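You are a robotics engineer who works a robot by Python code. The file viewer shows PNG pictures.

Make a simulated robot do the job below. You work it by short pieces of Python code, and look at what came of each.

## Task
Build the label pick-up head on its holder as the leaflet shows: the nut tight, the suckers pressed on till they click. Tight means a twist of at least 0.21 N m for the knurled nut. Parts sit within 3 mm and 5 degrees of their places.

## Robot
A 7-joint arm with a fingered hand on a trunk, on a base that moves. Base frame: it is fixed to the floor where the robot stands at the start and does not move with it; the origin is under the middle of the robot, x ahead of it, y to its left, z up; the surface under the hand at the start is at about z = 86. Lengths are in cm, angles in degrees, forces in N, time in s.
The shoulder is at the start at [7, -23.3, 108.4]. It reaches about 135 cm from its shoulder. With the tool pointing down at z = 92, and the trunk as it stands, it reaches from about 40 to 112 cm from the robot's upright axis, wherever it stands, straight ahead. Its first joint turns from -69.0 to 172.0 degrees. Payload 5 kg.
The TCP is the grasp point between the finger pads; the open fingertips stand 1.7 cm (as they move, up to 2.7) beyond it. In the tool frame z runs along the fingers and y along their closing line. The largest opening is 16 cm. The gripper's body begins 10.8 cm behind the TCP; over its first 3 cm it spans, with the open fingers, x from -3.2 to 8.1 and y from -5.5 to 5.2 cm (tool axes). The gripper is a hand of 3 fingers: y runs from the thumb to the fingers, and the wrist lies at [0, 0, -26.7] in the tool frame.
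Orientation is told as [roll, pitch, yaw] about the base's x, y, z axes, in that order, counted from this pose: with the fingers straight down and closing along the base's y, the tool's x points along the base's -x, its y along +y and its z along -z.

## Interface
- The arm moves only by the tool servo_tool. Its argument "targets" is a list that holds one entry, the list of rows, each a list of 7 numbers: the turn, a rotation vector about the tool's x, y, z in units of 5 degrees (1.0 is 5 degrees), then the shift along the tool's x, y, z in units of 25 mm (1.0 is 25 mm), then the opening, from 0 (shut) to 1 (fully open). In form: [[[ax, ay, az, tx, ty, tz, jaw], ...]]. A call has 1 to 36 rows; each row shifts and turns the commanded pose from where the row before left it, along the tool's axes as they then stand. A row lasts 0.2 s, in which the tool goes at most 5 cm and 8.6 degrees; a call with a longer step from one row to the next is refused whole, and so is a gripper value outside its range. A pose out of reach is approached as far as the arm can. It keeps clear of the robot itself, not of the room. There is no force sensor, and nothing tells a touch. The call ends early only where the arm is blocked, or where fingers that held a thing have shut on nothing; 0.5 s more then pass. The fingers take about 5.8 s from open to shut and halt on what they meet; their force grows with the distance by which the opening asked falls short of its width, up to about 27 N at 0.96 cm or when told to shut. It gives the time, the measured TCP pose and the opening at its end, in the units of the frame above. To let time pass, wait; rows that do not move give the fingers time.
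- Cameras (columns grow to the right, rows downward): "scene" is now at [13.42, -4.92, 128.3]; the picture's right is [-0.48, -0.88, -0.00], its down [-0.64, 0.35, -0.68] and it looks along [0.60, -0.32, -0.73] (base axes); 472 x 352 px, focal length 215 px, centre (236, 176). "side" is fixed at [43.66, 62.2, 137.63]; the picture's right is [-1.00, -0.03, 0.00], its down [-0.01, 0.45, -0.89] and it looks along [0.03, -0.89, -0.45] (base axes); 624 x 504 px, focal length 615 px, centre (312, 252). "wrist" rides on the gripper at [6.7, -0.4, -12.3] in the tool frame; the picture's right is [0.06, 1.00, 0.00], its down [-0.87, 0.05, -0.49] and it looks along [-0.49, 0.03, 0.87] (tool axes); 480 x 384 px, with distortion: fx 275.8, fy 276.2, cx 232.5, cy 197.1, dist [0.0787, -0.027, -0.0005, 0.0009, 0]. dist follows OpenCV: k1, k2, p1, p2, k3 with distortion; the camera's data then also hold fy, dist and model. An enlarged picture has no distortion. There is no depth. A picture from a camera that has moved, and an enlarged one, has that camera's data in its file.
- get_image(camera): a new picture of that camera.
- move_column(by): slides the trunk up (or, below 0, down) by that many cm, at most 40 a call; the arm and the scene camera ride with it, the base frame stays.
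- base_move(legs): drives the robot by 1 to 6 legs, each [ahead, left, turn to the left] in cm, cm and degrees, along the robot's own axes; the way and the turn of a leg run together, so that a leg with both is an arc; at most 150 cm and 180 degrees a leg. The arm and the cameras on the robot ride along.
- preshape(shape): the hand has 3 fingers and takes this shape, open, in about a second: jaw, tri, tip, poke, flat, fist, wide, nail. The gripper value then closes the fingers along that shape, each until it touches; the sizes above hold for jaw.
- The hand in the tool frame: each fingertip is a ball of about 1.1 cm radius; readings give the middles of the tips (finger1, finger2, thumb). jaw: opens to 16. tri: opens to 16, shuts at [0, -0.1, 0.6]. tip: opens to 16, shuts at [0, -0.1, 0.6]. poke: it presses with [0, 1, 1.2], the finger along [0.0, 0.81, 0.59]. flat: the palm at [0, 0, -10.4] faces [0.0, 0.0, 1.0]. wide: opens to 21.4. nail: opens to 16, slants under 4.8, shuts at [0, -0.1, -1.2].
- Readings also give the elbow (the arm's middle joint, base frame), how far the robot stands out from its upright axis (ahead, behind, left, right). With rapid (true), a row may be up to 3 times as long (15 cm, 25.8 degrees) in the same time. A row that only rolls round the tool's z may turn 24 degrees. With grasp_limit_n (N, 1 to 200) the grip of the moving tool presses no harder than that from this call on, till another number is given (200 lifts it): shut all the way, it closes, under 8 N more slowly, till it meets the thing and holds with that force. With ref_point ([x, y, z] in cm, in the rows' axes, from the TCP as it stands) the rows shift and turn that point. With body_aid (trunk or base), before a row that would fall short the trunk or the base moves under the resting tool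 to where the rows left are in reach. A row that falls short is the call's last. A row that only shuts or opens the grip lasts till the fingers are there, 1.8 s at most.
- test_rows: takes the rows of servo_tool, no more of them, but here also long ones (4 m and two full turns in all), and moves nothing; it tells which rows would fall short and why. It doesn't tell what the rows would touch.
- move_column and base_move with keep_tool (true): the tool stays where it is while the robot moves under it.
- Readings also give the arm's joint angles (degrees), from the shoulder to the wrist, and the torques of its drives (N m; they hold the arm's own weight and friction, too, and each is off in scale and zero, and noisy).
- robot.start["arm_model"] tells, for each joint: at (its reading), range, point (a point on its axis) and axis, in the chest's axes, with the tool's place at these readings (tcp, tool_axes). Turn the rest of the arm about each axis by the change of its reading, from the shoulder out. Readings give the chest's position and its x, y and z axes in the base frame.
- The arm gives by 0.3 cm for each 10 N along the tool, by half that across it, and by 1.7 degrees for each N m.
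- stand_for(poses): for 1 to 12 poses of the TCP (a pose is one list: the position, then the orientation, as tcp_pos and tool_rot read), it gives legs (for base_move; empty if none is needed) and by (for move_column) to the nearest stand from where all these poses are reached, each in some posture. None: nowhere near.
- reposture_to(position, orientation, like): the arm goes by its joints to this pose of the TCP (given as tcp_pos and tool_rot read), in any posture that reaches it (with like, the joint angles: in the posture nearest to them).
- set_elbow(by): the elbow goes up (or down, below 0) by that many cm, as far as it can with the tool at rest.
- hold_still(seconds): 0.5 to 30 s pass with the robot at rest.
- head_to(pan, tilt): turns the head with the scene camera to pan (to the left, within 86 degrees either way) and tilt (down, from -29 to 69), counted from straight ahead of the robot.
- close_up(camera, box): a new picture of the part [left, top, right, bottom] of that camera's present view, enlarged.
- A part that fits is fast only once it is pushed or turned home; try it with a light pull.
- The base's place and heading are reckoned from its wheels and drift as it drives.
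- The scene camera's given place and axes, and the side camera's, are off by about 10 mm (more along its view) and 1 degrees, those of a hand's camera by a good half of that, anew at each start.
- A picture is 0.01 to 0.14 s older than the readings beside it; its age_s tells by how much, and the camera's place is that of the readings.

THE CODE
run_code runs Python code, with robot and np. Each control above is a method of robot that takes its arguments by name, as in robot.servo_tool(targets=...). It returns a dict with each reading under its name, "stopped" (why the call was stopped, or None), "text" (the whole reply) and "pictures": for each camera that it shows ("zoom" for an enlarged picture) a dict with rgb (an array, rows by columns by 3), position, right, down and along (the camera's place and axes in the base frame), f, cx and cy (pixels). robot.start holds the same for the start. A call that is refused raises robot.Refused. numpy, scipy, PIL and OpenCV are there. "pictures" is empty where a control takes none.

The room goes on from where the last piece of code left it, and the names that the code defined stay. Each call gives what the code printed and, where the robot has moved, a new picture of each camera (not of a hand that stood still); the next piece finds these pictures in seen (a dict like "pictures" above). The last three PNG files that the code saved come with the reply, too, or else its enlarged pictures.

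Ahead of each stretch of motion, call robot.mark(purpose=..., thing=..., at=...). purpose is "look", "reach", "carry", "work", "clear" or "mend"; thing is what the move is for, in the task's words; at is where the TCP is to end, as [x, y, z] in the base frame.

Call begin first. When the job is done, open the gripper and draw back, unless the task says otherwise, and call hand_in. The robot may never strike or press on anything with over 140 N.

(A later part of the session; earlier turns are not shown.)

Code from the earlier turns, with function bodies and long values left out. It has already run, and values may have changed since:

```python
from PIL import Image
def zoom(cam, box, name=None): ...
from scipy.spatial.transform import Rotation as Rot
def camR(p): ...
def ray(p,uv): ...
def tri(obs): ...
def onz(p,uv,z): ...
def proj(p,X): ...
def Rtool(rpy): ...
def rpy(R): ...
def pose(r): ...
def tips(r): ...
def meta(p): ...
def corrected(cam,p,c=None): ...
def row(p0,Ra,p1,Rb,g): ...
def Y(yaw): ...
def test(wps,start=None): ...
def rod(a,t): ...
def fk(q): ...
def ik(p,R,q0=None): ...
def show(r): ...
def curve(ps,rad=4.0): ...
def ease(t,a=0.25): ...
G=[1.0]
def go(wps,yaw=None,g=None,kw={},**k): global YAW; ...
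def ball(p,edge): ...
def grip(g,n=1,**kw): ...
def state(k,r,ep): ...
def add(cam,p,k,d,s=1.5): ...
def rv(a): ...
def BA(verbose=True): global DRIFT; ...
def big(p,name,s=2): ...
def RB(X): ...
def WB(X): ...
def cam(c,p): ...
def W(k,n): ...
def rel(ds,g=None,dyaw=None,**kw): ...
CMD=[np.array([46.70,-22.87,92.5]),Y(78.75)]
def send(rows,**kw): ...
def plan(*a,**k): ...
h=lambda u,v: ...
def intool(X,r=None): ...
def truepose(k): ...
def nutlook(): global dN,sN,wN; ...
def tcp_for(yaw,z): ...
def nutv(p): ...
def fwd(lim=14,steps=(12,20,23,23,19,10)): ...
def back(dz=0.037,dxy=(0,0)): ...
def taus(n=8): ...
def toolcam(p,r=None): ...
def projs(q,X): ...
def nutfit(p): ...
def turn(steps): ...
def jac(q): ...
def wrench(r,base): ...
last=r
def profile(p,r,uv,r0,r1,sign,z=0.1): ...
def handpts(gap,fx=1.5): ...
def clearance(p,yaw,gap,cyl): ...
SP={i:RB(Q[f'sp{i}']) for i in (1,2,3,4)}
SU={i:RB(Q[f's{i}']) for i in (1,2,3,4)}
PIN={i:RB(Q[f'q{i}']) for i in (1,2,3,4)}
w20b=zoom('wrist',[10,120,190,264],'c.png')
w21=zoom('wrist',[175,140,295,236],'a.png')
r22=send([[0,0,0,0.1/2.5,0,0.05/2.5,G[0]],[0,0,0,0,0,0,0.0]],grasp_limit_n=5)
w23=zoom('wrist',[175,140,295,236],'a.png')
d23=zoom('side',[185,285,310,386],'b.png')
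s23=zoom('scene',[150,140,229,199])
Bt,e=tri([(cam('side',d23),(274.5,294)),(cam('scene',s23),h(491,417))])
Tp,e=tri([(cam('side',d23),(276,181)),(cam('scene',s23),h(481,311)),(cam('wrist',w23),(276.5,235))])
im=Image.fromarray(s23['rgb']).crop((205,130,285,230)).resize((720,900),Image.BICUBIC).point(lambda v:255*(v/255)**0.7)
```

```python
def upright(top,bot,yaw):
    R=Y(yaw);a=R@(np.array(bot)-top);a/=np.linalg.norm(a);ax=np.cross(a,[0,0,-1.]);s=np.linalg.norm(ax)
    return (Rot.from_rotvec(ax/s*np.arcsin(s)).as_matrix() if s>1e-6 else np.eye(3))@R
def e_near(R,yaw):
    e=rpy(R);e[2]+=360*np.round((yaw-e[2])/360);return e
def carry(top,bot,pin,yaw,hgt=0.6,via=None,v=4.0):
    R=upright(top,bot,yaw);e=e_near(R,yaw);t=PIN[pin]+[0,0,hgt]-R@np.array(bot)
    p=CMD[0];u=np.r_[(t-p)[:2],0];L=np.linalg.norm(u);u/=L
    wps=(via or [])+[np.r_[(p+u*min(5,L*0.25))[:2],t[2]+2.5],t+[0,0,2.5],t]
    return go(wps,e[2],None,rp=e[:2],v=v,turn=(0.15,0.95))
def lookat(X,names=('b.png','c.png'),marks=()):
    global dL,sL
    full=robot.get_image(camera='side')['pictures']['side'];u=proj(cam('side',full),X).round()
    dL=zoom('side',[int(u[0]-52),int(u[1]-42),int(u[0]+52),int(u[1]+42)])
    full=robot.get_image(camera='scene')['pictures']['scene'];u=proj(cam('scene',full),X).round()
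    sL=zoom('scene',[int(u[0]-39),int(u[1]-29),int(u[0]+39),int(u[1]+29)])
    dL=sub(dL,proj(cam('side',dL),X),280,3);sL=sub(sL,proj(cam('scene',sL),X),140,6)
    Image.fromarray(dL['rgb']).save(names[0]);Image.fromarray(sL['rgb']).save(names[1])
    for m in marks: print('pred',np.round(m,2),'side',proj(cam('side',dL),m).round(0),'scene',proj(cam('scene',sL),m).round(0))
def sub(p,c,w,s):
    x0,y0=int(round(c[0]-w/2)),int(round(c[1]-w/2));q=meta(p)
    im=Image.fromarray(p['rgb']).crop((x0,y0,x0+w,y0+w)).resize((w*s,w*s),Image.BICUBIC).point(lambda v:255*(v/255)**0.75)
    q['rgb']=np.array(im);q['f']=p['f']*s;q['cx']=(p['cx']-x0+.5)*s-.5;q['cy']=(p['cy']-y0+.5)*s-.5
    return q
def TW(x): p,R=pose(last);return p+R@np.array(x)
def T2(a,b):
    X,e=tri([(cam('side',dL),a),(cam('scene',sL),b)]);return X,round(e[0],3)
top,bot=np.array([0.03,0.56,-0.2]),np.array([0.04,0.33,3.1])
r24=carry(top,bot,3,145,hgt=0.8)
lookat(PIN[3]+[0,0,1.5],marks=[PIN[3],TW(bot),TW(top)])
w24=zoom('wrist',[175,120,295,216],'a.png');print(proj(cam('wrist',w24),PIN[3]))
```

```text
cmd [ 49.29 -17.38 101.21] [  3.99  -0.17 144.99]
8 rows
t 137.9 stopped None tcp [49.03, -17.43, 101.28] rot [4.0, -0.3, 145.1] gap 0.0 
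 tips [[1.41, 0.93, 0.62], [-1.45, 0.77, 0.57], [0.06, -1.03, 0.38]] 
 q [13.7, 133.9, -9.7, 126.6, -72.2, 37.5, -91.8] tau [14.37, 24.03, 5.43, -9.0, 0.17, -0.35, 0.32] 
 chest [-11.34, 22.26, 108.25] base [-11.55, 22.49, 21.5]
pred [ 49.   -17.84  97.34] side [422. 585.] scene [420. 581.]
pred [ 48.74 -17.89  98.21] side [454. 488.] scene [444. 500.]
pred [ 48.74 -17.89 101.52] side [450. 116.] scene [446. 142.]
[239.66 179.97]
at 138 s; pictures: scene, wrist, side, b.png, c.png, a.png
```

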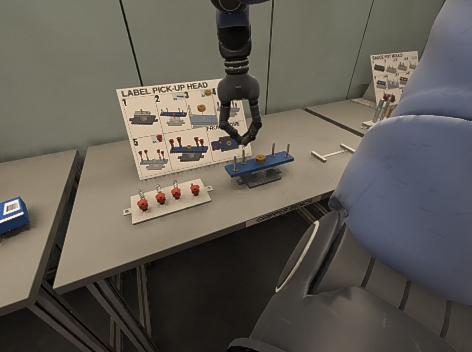

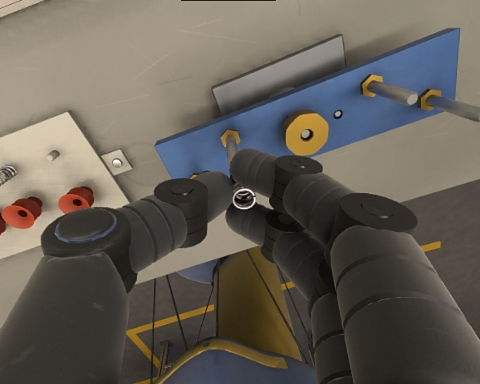

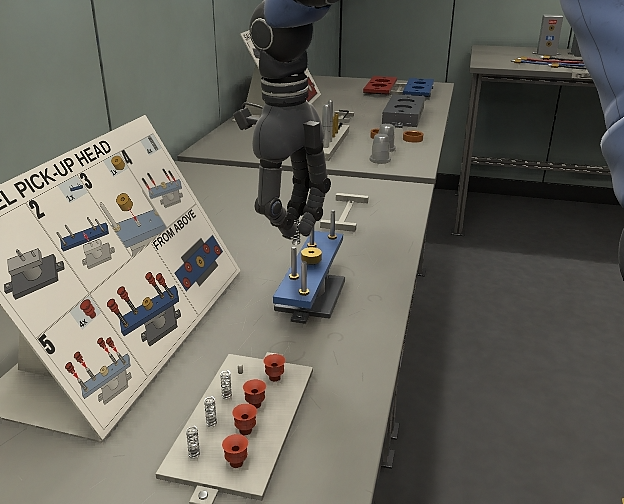

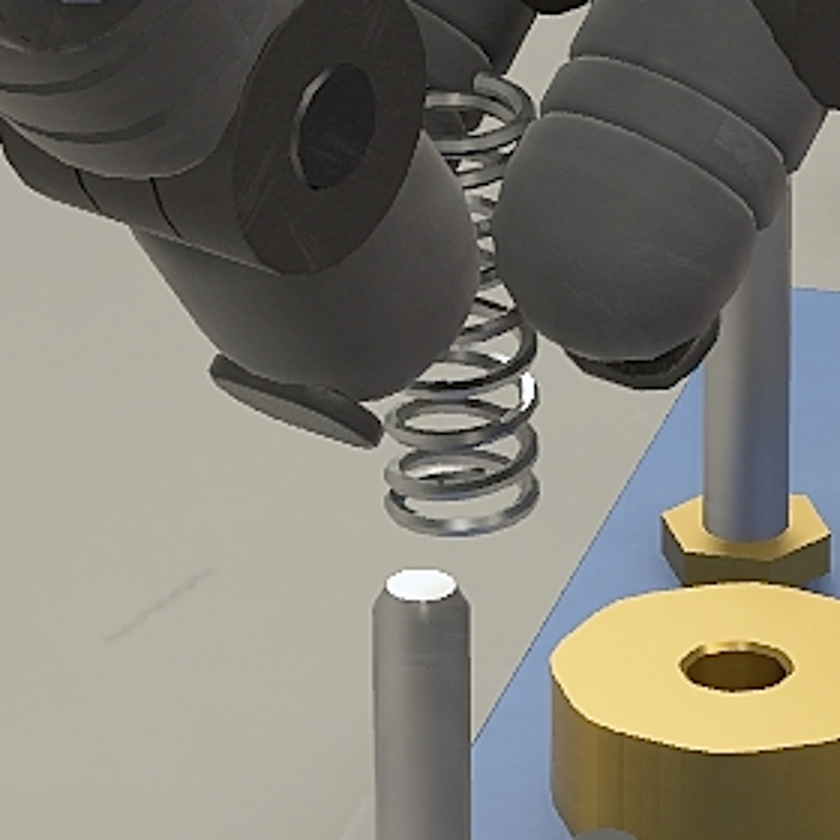

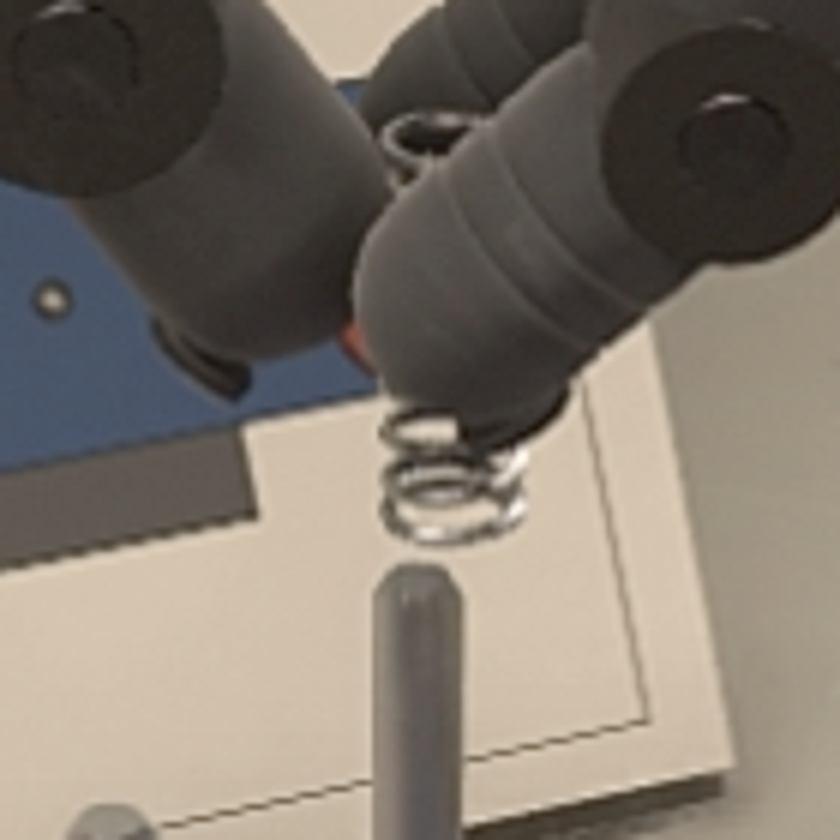

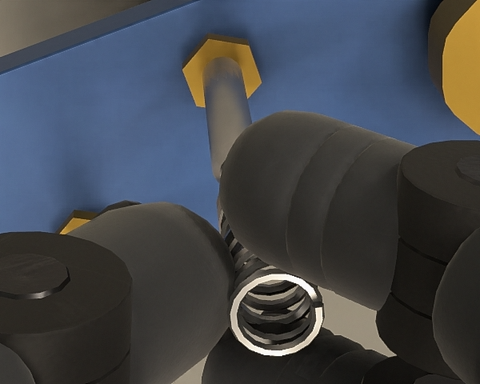

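```python
print(T2((462,497),(455,510)),T2((421,584),(418,579)))
r25=rel([[0.08,0.05,-0.25],[0,0,-0.2],[0,0,-0.1]])
lookat(PIN[3]+[0,0,1.5],marks=[PIN[3],TW(bot),TW(top)])
```

```text
(array([ 48.68, -17.96,  98.11]), 0.012) (array([ 49.  , -17.82,  97.37]), 0.001)
cmd [ 49.37 -17.33 100.66] [  3.99  -0.17 144.99]
t 138.8 stopped None tcp [49.27, -17.4, 100.76] rot [4.0, -0.3, 145.1] gap 0.0 
 tips [[1.41, 0.93, 0.62], [-1.45, 0.77, 0.57], [0.06, -1.03, 0.38]] 
 q [13.3, 133.5, -9.8, 126.7, -72.0, 36.8, -91.5] tau [13.38, 24.92, 7.03, -8.87, 0.42, -0.35, 0.26] 
 chest [-11.36, 22.27, 108.24] base [-11.55, 22.49, 21.5]
pred [ 49.   -17.84  97.34] side [422. 585.] scene [422. 581.]
pred [ 48.98 -17.86  97.69] side [424. 546.] scene [426. 545.]
pred [ 48.98 -17.86 101.  ] side [421. 176.] scene [427. 191.]
at 139 s; pictures: scene, wrist, side, b.png, c.png
```

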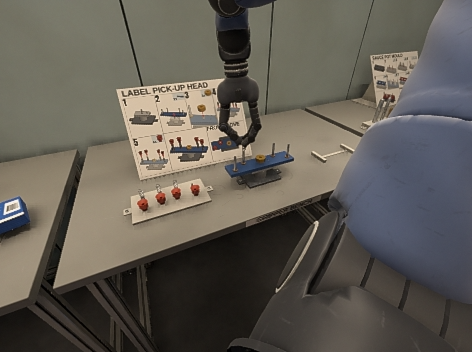

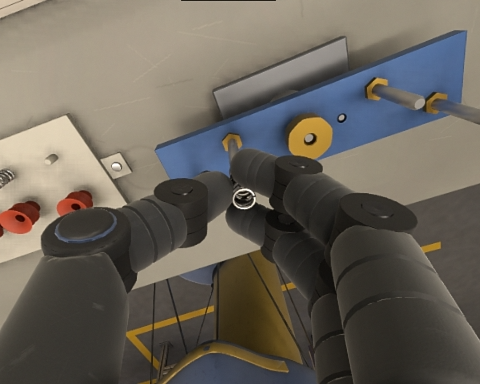

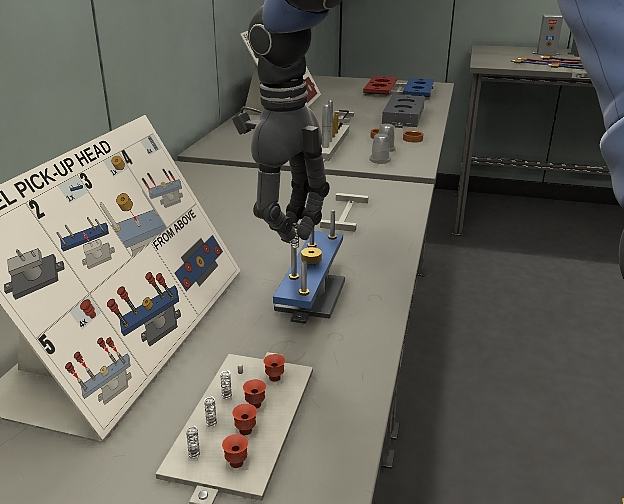

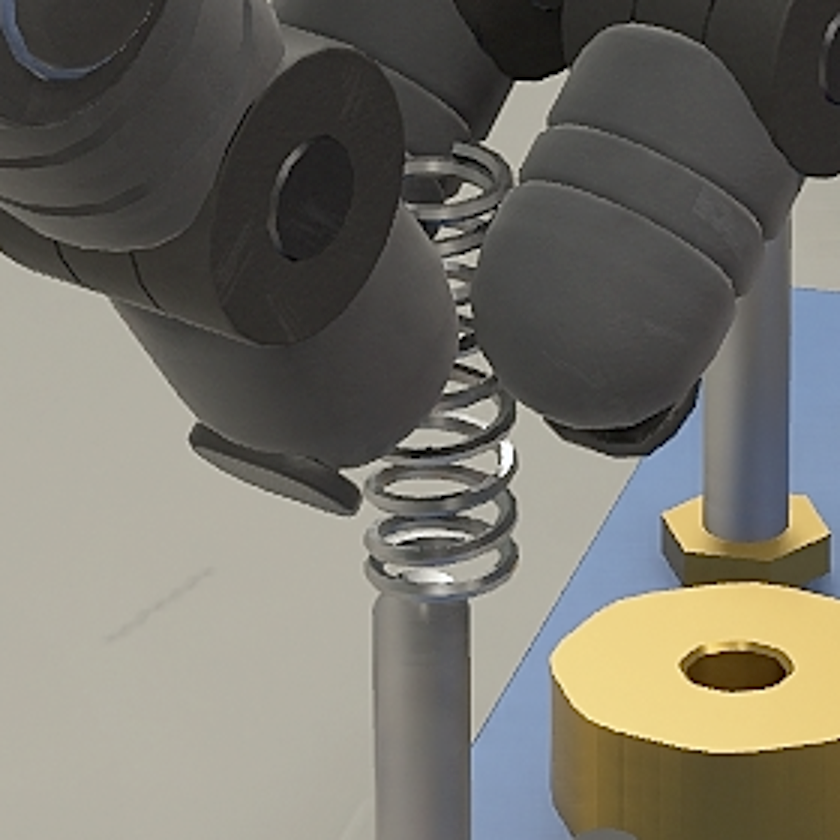

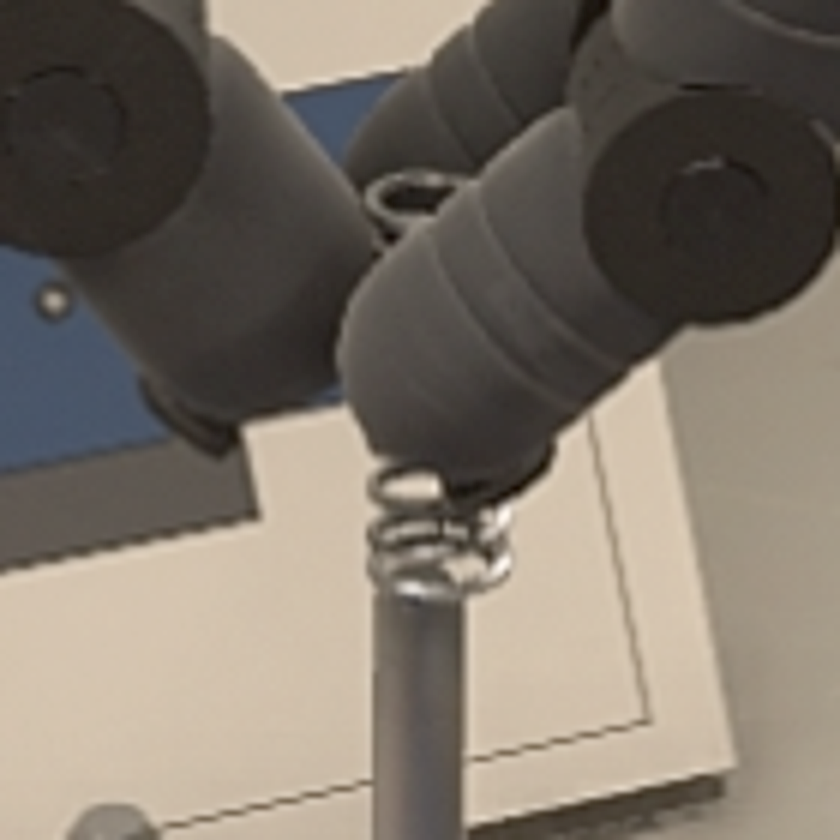

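```python
print(T2((441,565),(441,568)),T2((421,584),(420,579)))
r26=rel([[0.13,0.08,0],[0,0,-0.1],[0,0,-0.25],[0,0,-0.3],[0,0,-0.4]])
lookat(PIN[3]+[0,0,1.5],marks=[PIN[3],TW(bot),TW(top)])
```

```text
(array([ 48.85, -17.92,  97.5 ]), 0.007) (array([ 49.  , -17.82,  97.36]), 0.001)
cmd [ 49.5  -17.25  99.61] [  3.99  -0.17 144.99]
t 140.3 stopped None tcp [49.41, -17.14, 99.77] rot [4.0, -0.2, 145.1] gap 0.0 
 tips [[1.41, 0.93, 0.62], [-1.45, 0.77, 0.57], [0.06, -1.03, 0.38]] 
 q [12.8, 132.8, -9.9, 127.1, -71.5, 35.8, -90.8] tau [15.98, 24.23, 6.07, -8.68, 0.26, -0.34, 0.26] 
 chest [-11.34, 22.27, 108.25] base [-11.55, 22.49, 21.5]
pred [ 49.   -17.84  97.34] side [422. 585.] scene [423. 581.]
pred [ 49.12 -17.6   96.7 ] side [405. 668.] scene [393. 649.]
pred [ 49.12 -17.6  100.01] side [402. 301.] scene [393. 301.]
at 140 s; pictures: scene, wrist, side, b.png, c.png
```

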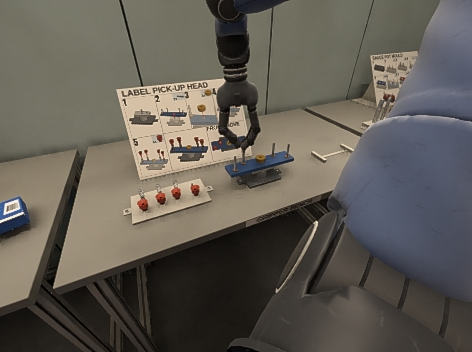

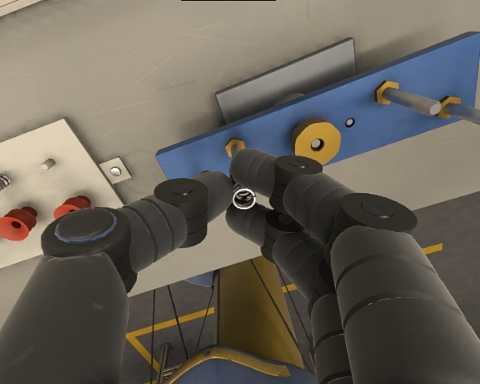

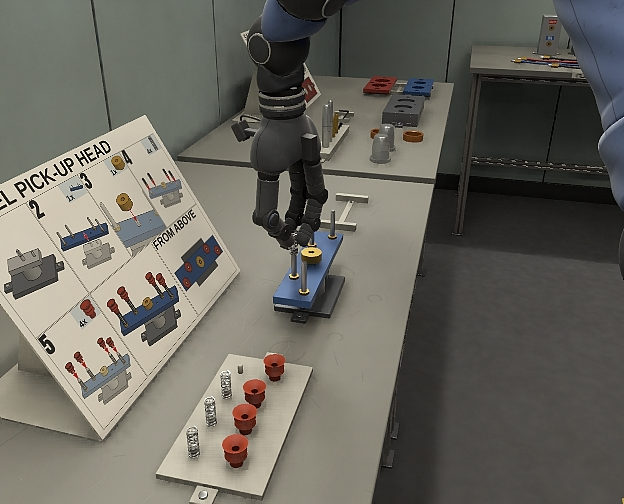

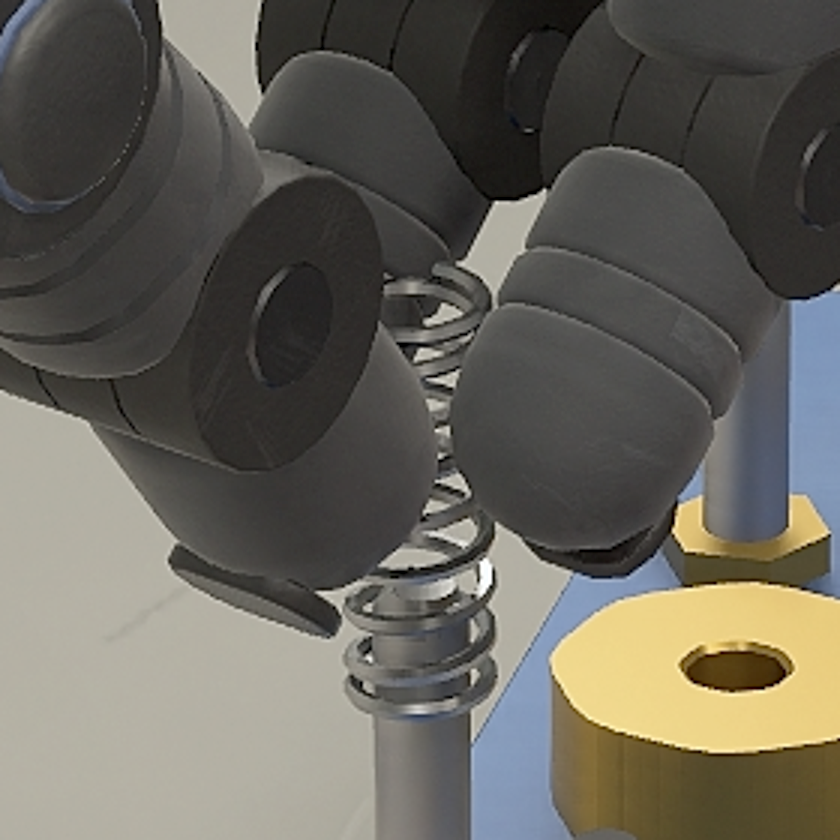

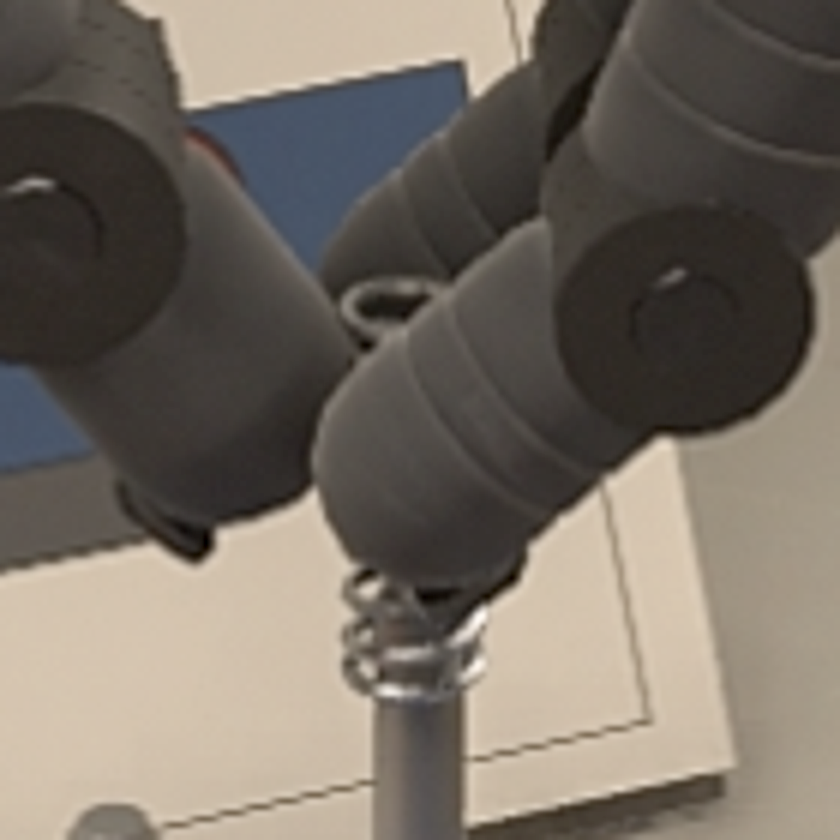

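```python
r27=rel([[-0.02,-0.03,-0.5],[0,0,-0.8],[0,0,-0.9],[0,0,-0.8],[0,0,-0.45],[0,0,-0.2]])
robot.mark(purpose='clear',thing='spring',at=[49.5,-17.3,101])
r=grip(0.106)
lookat(PIN[3]+[0,0,-2],marks=[PIN[3]])
```

```text
cmd [ 49.48 -17.28  95.96] [  3.99  -0.17 144.99]
t 142.0 stopped None tcp [49.42, -17.33, 96.0] rot [4.0, -0.2, 145.1] gap 0.0 
 tips [[1.41, 0.93, 0.62], [-1.45, 0.77, 0.57], [0.06, -1.03, 0.38]] 
 q [11.8, 130.2, -11.4, 128.6, -70.3, 31.8, -89.1] tau [14.34, 25.53, 6.1, -7.81, 0.58, -0.32, 0.35] 
 chest [-11.36, 22.28, 108.25] base [-11.55, 22.49, 21.5]
cmd [ 49.48 -17.28  95.96] [  3.99  -0.17 144.99]
t 143.0 stopped None tcp [49.43, -17.34, 95.95] rot [4.0, -0.3, 145.1] gap 1.69 
 tips [[1.48, 1.88, 0.58], [-1.51, 2.0, 0.6], [0.01, -2.02, 0.53]] 
 q [11.8, 130.2, -11.5, 128.6, -70.3, 31.7, -89.1] tau [14.87, 26.36, 6.88, -7.74, 0.33, -0.26, 0.33] 
 chest [-11.34, 22.27, 108.24] base [-11.55, 22.49, 21.5]
pred [ 49.   -17.84  97.34] side [419. 204.] scene [423. 219.]
at 143 s; pictures: scene, wrist, side, b.png, c.png
```

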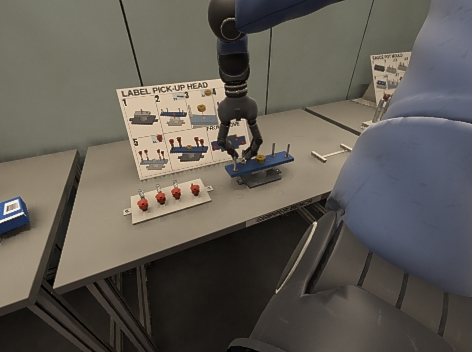

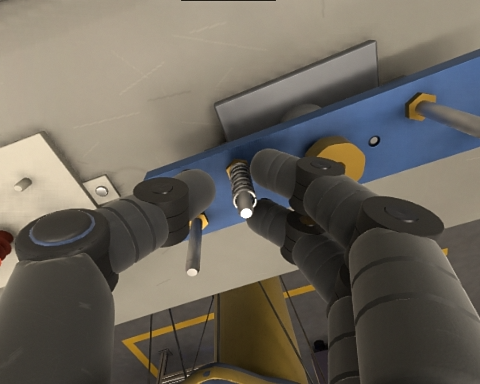

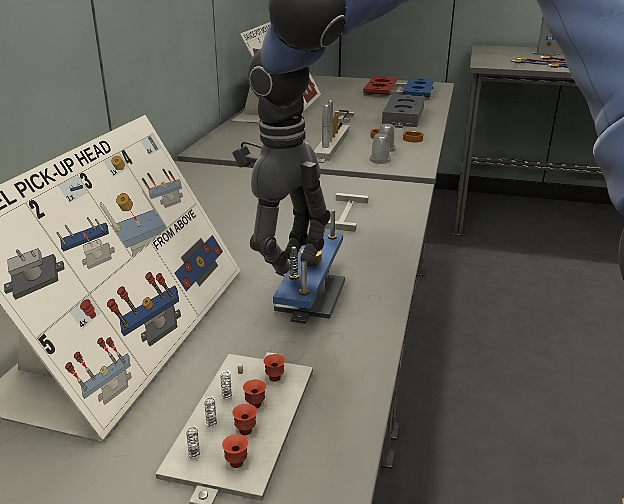

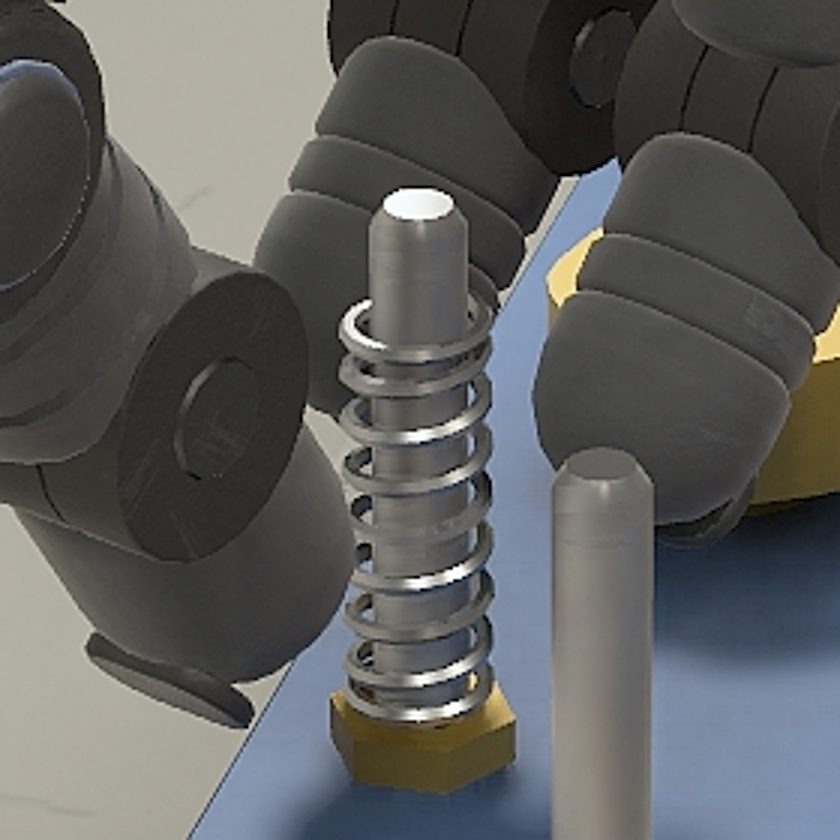

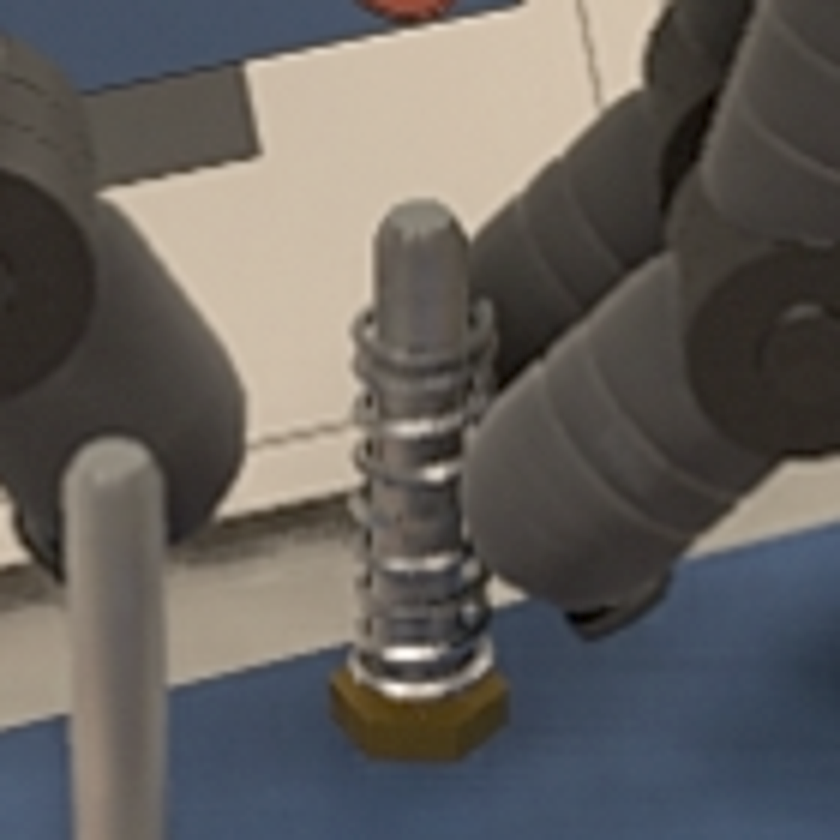

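```python
SREF=np.array([0,0.58,0])
for i in (3,2,1):
    cyl=[(SU[j],1.4,89.7) for j in SU]+[(SP[j],.65,90.5) for j in SP if j<i]
    print('sp',i,[(y,clearance(np.r_[SP[i][:2],90.45]-Y(y)@SREF,y,1.7,cyl)) for y in range(120,166,5)])
def reach_spring(i,yaw):
    robot.mark(purpose='reach',thing='spring',at=[float(SP[i][0]),float(SP[i][1]),90.4])
    t=SP[i]+[0.05,0,0]-Y(yaw)@SREF;t[2]=91.9
    p=CMD[0]
    return go([[p[0],p[1],102.5],[t[0]-1,t[1]-3,100],t+[0,0,3],t],yaw,0.106,turn=(0.25,0.9),v=3.5)
r28=reach_spring(3,146)
w28=zoom('wrist',[175,130,295,226],'a.png');print(proj(cam('wrist',w28),SP[3]),intool(SP[3]))
```

```text
sp 3 [(120, -0.6), (125, -0.5), (130, -0.5), (135, -0.4), (140, -0.3), (145, -0.2), (150, -0.0), (155, 0.1), (160, 0.1), (165, -0.0)]
sp 2 [(120, -0.4), (125, -0.4), (130, -0.3), (135, -0.3), (140, -0.2), (145, -0.1), (150, 0.0), (155, 0.1), (160, 0.1), (165, -0.0)]
sp 1 [(120, 0.1), (125, 0.1), (130, 0.2), (135, 0.3), (140, 0.4), (145, 0.5), (150, 0.6), (155, 0.7), (160, 0.9), (165, 1.0)]
cmd [56.39  3.65 91.9 ] [  0.   0. 146.]
13 rows
t 145.9 stopped None tcp [56.3, 3.69, 91.91] rot [0.2, 0.0, 146.1] gap 1.62 
 tips [[1.48, 1.88, 0.58], [-1.51, 1.85, 0.56], [0.01, -2.02, 0.53]] 
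 q [-17.2, 133.2, 17.7, 127.6, -59.3, 28.2, -65.8] tau [36.44, 19.25, 6.55, -6.95, 0.62, -0.3, 0.42] 
 chest [-11.21, 22.25, 108.3] base [-11.55, 22.49, 21.5]
[266.99 227.77] [0.06 0.59 1.41]
at 146 s; pictures: scene, wrist, side, a.png
```

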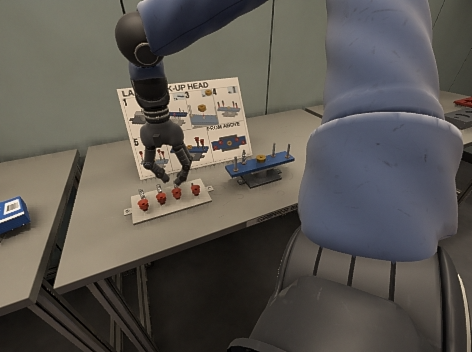

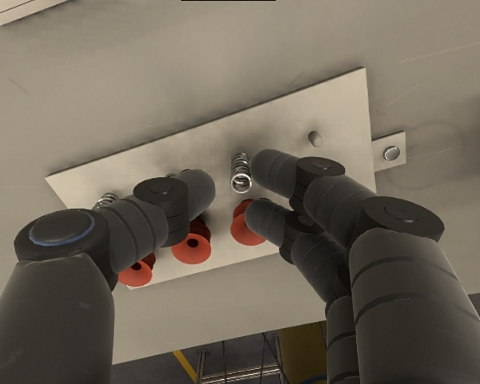

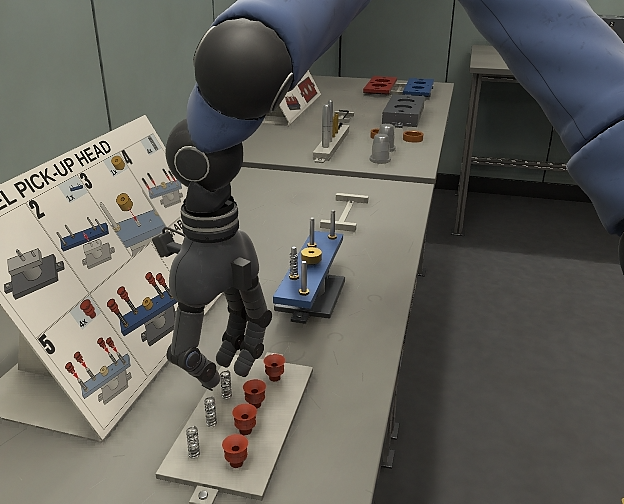

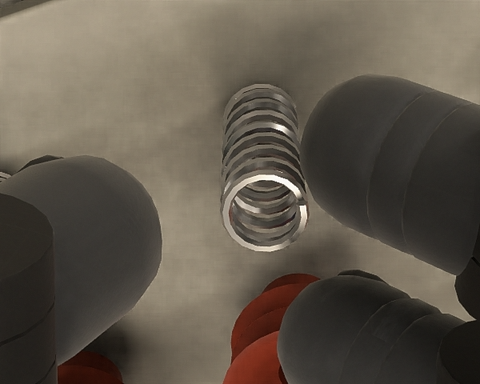

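```python
def handpts(gap,fx=1.5):
    y=gap/2+1.07;out=[]
    def seg(a,b,r):
        for t in np.linspace(0,1,14): out.append([*(np.array(a)*(1-t)+np.array(b)*t),r])
    for s in (1,-1):
        seg([s*fx,y,.6],[s*1.5,y+2.3,-1.2],1.05);seg([s*1.5,y+2.3,-1.2],[s*1.5,y+3.6,-5.2],1.2);out.append([s*fx,y+.45,1.55,.3])
    seg([0,-y-.12,.5],[0,-y-1.85,-1.6],1.13);seg([0,-y-1.85,-1.6],[0,-y-4.6,-4.8],1.35);out.append([0,-y-.6,1.45,.3]);out.append([0,-y-1.2,1.0,.3])
    return np.array(out)
for i in (3,2,1):
    cyl=[(SU[j],1.4,89.7) for j in SU]+[(SP[j],.65,90.55) for j in SP if j<i]
    print('sp',i,[(y,)+tuple(clearance(np.r_[SP[i][:2],90.45]-Y(y)@SREF,y,g,cyl) for g in (1.7,-.3)) for y in range(140,216,5)])
print(intool(onz(cam('wrist',w28),(265,213),90.5)), intool(onz(cam('wrist',w28),(265,213),90.35)))
```

```text
sp 3 [(140, -0.2, -0.1), (145, -0.1, -0.1), (150, 0.0, -0.0), (155, 0.1, -0.0), (160, -0.1, 0.0), (165, -0.2, 0.1), (170, -0.2, 0.1), (175, -0.1, 0.2), (180, 0.0, 0.3), (185, 0.2, 0.4), (190, 0.4, 0.5), (195, 0.7, 0.7), (200, 0.5, 0.6), (205, 0.3, 0.5), (210, 0.1, 0.4), (215, -0.2, 0.2)]
sp 2 [(140, -0.1, 0.2), (145, -0.0, 0.2), (150, 0.1, 0.2), (155, 0.1, 0.2), (160, -0.1, 0.2), (165, -0.1, 0.3), (170, -0.2, 0.3), (175, -0.1, 0.4), (180, 0.0, 0.4), (185, 0.2, 0.5), (190, 0.5, 0.6), (195, 0.7, 0.7), (200, 1.0, 0.9), (205, 0.8, 0.9), (210, 0.6, 0.8), (215, 0.4, 0.6)]
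sp 1 [(140, 0.5, 0.7), (145, 0.6, 0.8), (150, 0.7, 0.8), (155, 0.8, 0.9), (160, 0.9, 0.9), (165, 1.1, 0.9), (170, 1.2, 1.0), (175, 1.4, 1.0), (180, 1.6, 1.1), (185, 1.7, 1.2), (190, 1.9, 1.3), (195, 1.9, 1.4), (200, 1.6, 1.5), (205, 1.4, 1.6), (210, 1.2, 1.4), (215, 1.0, 1.3)]
[0.29 0.54 1.41] [0.21 0.55 1.56]
at 146 s; pictures: none, as the robot has not moved
```

```python
X=onz(cam('wrist',w28),(265,213),90.4);X=0.7*X+0.3*np.array([56.06,3.21,90.4]);print(X)
p,R=CMD;rows=[]
for y,z in zip([152,160,168,176,184,191,195,195],[91.85,91.75,91.6,91.4,91.15,90.85,90.55,90.4]):
    q=np.r_[X[:2],z]-Y(y)@SREF;rows.append(row(p,R,q,Y(y),G[0]));p,R=q,Y(y)
print(robot.test_rows(targets=[rows])['text'])
r29=send(rows);show(r29);YAW=195
w29=zoom('wrist',[175,140,295,236],'a.png');print(proj(cam('wrist',w29),X),intool(X))
```

```text
[56.15  3.13 90.4 ]
every row is in reach
fingertips at the last pose, as now bent (base frame): [[57.9, 2.2, 89.8], [55.0, 1.5, 89.8], [55.4, 5.6, 89.9]]
cmd [56.    3.69 90.4 ] [   0.    0. -165.]
t 147.8 stopped None tcp [55.85, 3.61, 90.43] rot [0.0, -0.2, -165.0] gap 1.62 
 tips [[1.48, 1.88, 0.58], [-1.51, 1.85, 0.56], [0.01, -2.02, 0.53]] 
 q [-17.1, 135.0, 14.6, 128.7, -55.2, 26.9, -113.7] tau [35.6, 18.83, 5.42, -6.85, 0.62, -0.2, 0.4] 
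 chest [-11.22, 22.24, 108.3] base [-11.55, 22.49, 21.5]
[260.82 230.61] [0.17 0.54 0.03]
at 148 s; pictures: scene, wrist, side, a.png
```

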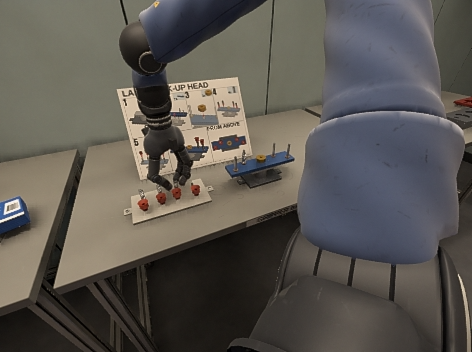

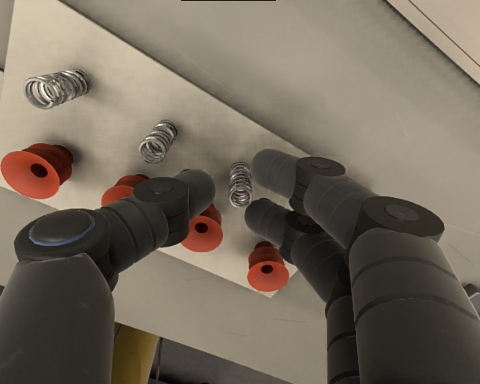

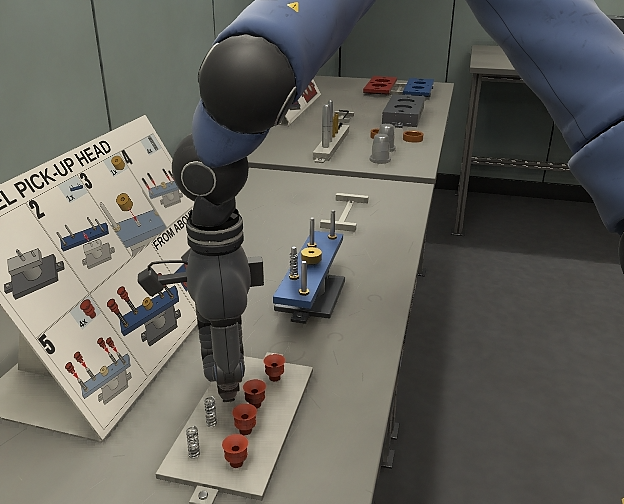

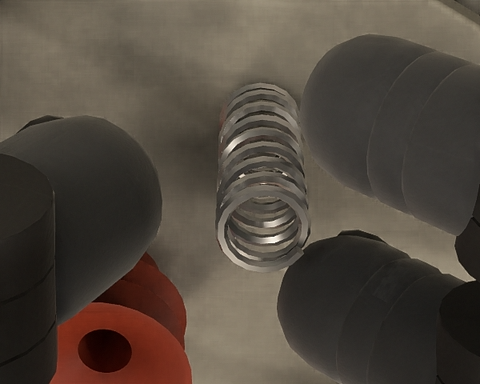

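```python
r30=grip(0.0,grasp_limit_n=5)
w30=zoom('wrist',[175,140,295,236],'a.png')
w30b=zoom('wrist',[0,55,190,207],'b.png')
print([proj(cam('wrist',w30b),x) for x in (SP[1],SP[2],SU[1])])
```

```text
cmd [56.    3.69 90.4 ] [   0.    0. -165.]
t 149.3 stopped None tcp [55.85, 3.61, 90.45] rot [0.0, -0.2, -165.1] gap 0.0 
 tips [[1.43, 0.93, 0.6], [-1.51, 0.66, 0.58], [0.08, -0.78, 0.42]] 
 q [-17.1, 135.0, 14.6, 128.7, -55.2, 26.9, -113.6] tau [35.79, 19.19, 6.28, -6.75, 0.65, -0.22, 0.36] 
 chest [-11.22, 22.24, 108.3] base [-11.55, 22.49, 21.5]
[array([ 90.59, 112.88]), array([368.03, 252.75]), array([ 69.76, 313.83])]
at 149 s; pictures: scene, wrist, side, a.png, b.png
```

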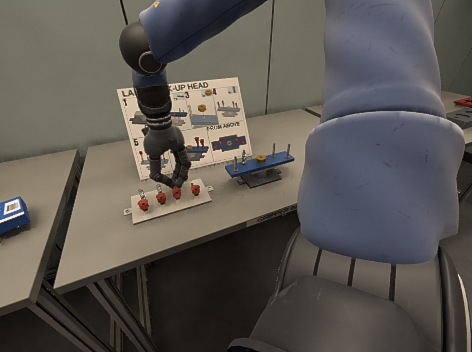

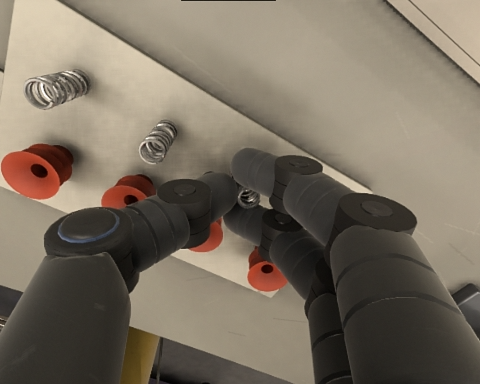

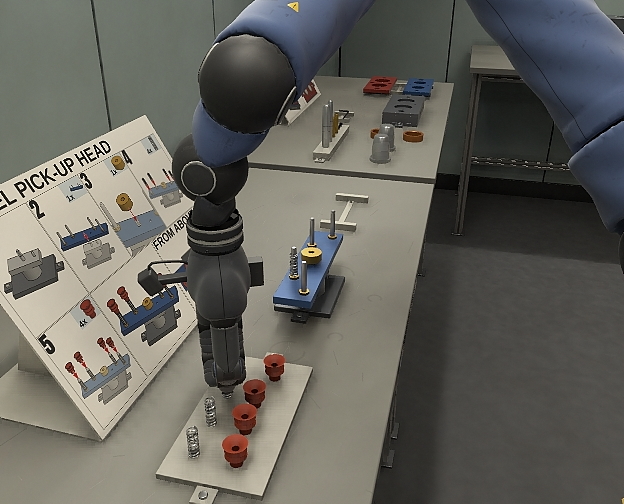

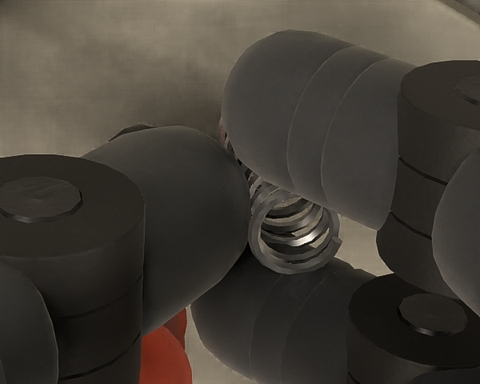

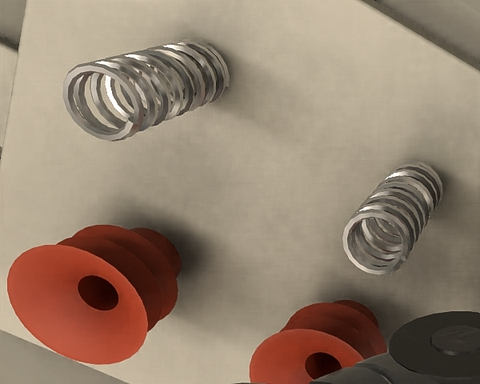

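```python
state(30,r30,1)
SPm={1:onz(cam('wrist',w30b),(101,102),90.42),2:onz(cam('wrist',w30b),(376,242),90.42)};print(SPm,onz(cam('wrist',w30b),(77,305),89.68))
top=intool(onz(cam('wrist',w30),(295,234),90.55))+[0,0.1,0];bot=np.array([0.1,0.7,3.2]);print(top)
BIAS=np.array([0.12,0.03,0])
def carry(top,bot,pin,yaw,hgt=0.6,v=4.0,lift=2.0):
    global YAW
    R=upright(top,bot,yaw);e=e_near(R,yaw);t=PIN[pin]+BIAS+[0,0,hgt]-R@np.array(bot)
    p,Ra=CMD;u=np.r_[(t-p)[:2],0];L=np.linalg.norm(u);u/=L
    rows=[]
    for d in (0.4,0.8,0.8): rows.append(row(p,Ra,p+[0,0,d],Ra,G[0]));p=p+[0,0,d]
    wps=[np.r_[(p+u*min(4,L*0.2))[:2],t[2]+3],t+[0,0,3],t+[0,0,0.45]]
    rows+=plan(wps,e[2],None,rp=e[:2],v=v,turn=(0.1,0.95),start=(p,Ra))
    p=t+[0,0,0.45]
    for d in (0.3,0.15): rows.append(row(p,R,p-[0,0,d],R,G[0]));p=p-[0,0,d]
    tt=robot.test_rows(targets=[rows])
    if 'would fall short' in tt: print(tt['text']);return
    r=send(rows);YAW=e[2];print(len(rows));show(r);return r
robot.mark(purpose='carry',thing='spring',at=[47.8,-12.8,96.0])
r31=carry(top,bot,4,135,hgt=0.6)
lookat(PIN[4]+[0,0,1.5],marks=[PIN[4],TW(bot),TW(top)])
w31=zoom('wrist',[175,140,295,236],'a.png')
```

```text
{1: array([58.2 , 12.86, 90.42]), 2: array([57.2 ,  7.98, 90.42])} [53.48 13.78 89.68]
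[ 0.23  1.07 -0.1 ]
cmd [ 47.97 -12.47 101.03] [  6.43   2.16 135.12]
16
t 153.0 stopped None tcp [47.93, -12.51, 101.05] rot [6.5, 2.1, 135.1] gap 0.0 
 tips [[1.43, 0.93, 0.6], [-1.48, 0.61, 0.57], [0.08, -0.78, 0.42]] 
 q [8.7, 134.4, -1.3, 130.4, -72.7, 37.6, -73.8] tau [15.74, 22.28, 5.25, -8.93, 0.24, -0.22, 0.34] 
 chest [-11.31, 22.27, 108.29] base [-11.55, 22.49, 21.5]
pred [ 47.26 -13.4   97.34] side [420. 594.] scene [423. 587.]
pred [ 47.33 -13.41  97.96] side [411. 522.] scene [418. 516.]
pred [ 47.34 -13.41 101.28] side [410. 137.] scene [409. 148.]
at 153 s; pictures: scene, wrist, side, b.png, c.png, a.png
```

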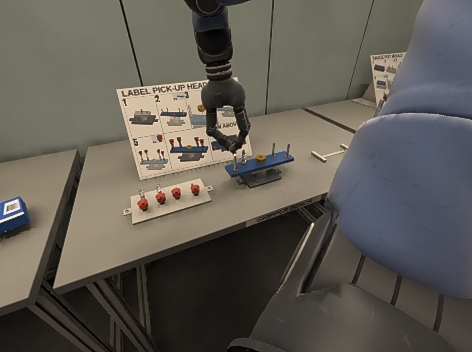

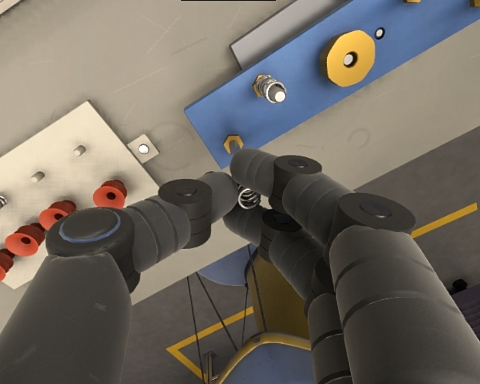

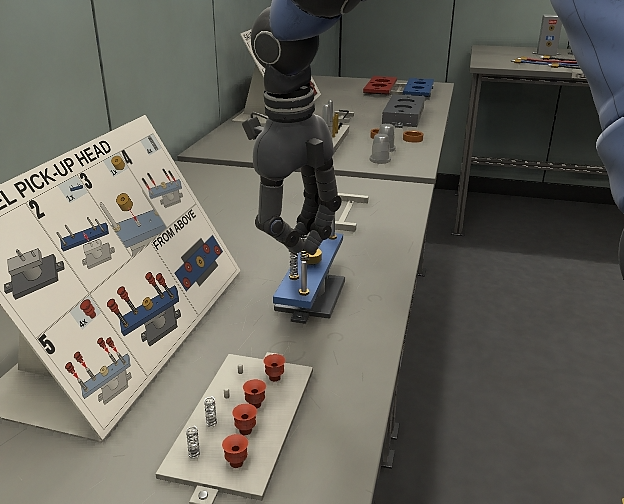

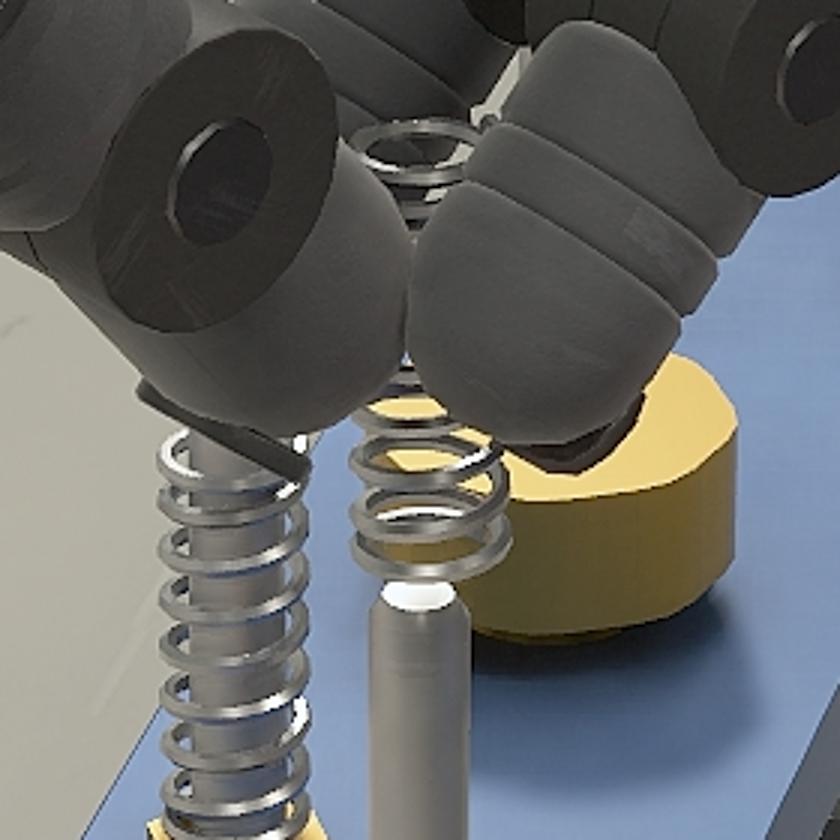

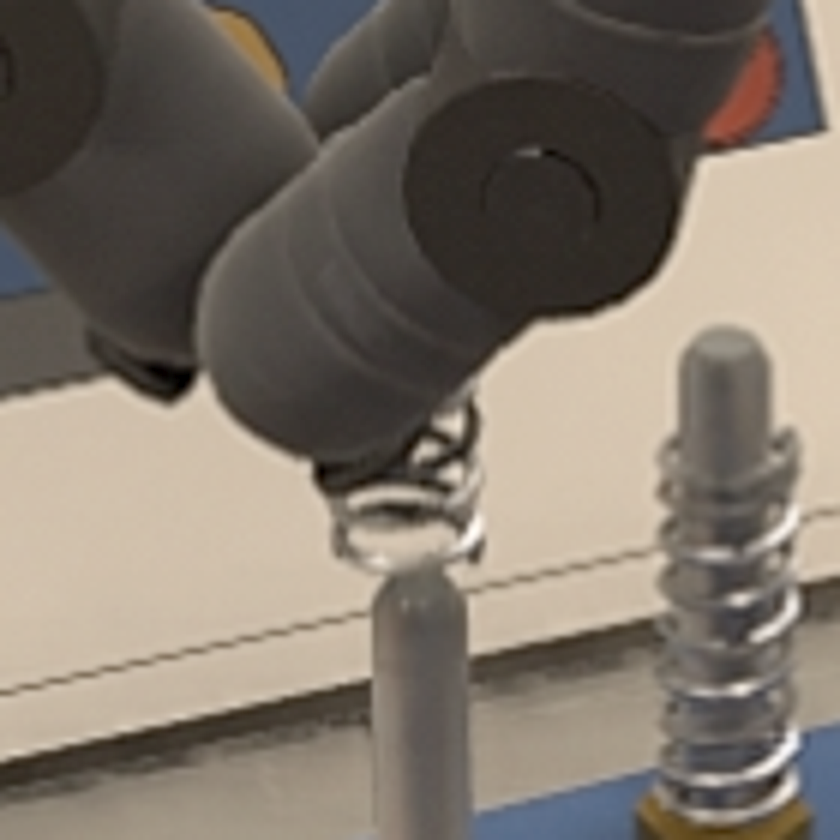

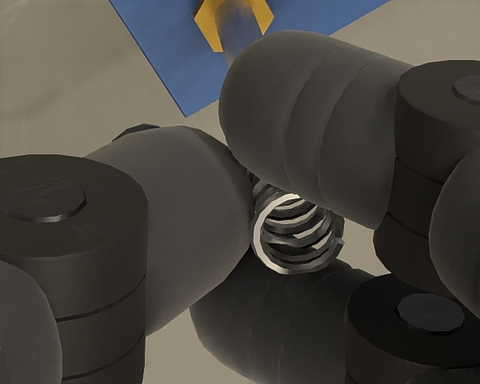

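```python
b,e1=T2((432,544),(408,540));p_,e2=T2((418,594),(421,584));print(b,e1,p_,e2,p_-b)
print('top',tri([(cam('side',dL),(427,152)),(cam('wrist',w31),(298,234))]))
d=(p_-b)*0.85
if np.linalg.norm(d[:2])<0.35:
    r32=rel([[d[0],d[1],-0.05],[0,0,-0.1],[0,0,-0.2],[0,0,-0.25],[0,0,-0.3],[0,0,-0.35]])
    lookat(PIN[4]+[0,0,1.5],marks=[PIN[4],TW(bot),TW(top)])
```

```text
[ 47.16 -13.18  97.89] 0.003 [ 47.28 -13.38  97.35] 0.008 [ 0.12 -0.2  -0.54]
top (array([ 47.19, -13.26, 101.24]), [0.017389052900189522, 0.017389052900203147])
cmd [ 48.08 -12.64  99.78] [  6.43   2.16 135.12]
t 154.5 stopped None tcp [47.99, -12.59, 99.72] rot [6.6, 2.1, 135.1] gap 0.0 
 tips [[1.43, 0.93, 0.6], [-1.48, 0.61, 0.57], [0.08, -0.78, 0.42]] 
 q [8.1, 133.6, -1.7, 130.9, -72.3, 36.2, -73.2] tau [17.81, 23.74, 6.14, -8.21, 0.37, -0.32, 0.33] 
 chest [-11.3, 22.27, 108.29] base [-11.55, 22.49, 21.5]
pred [ 47.26 -13.4   97.34] side [420. 594.] scene [424. 585.]
pred [ 47.39 -13.49  96.63] side [404. 667.] scene [426. 650.]
pred [ 47.4  -13.49  99.95] side [403. 288.] scene [417. 291.]
at 155 s; pictures: scene, wrist, side, b.png, c.png
```

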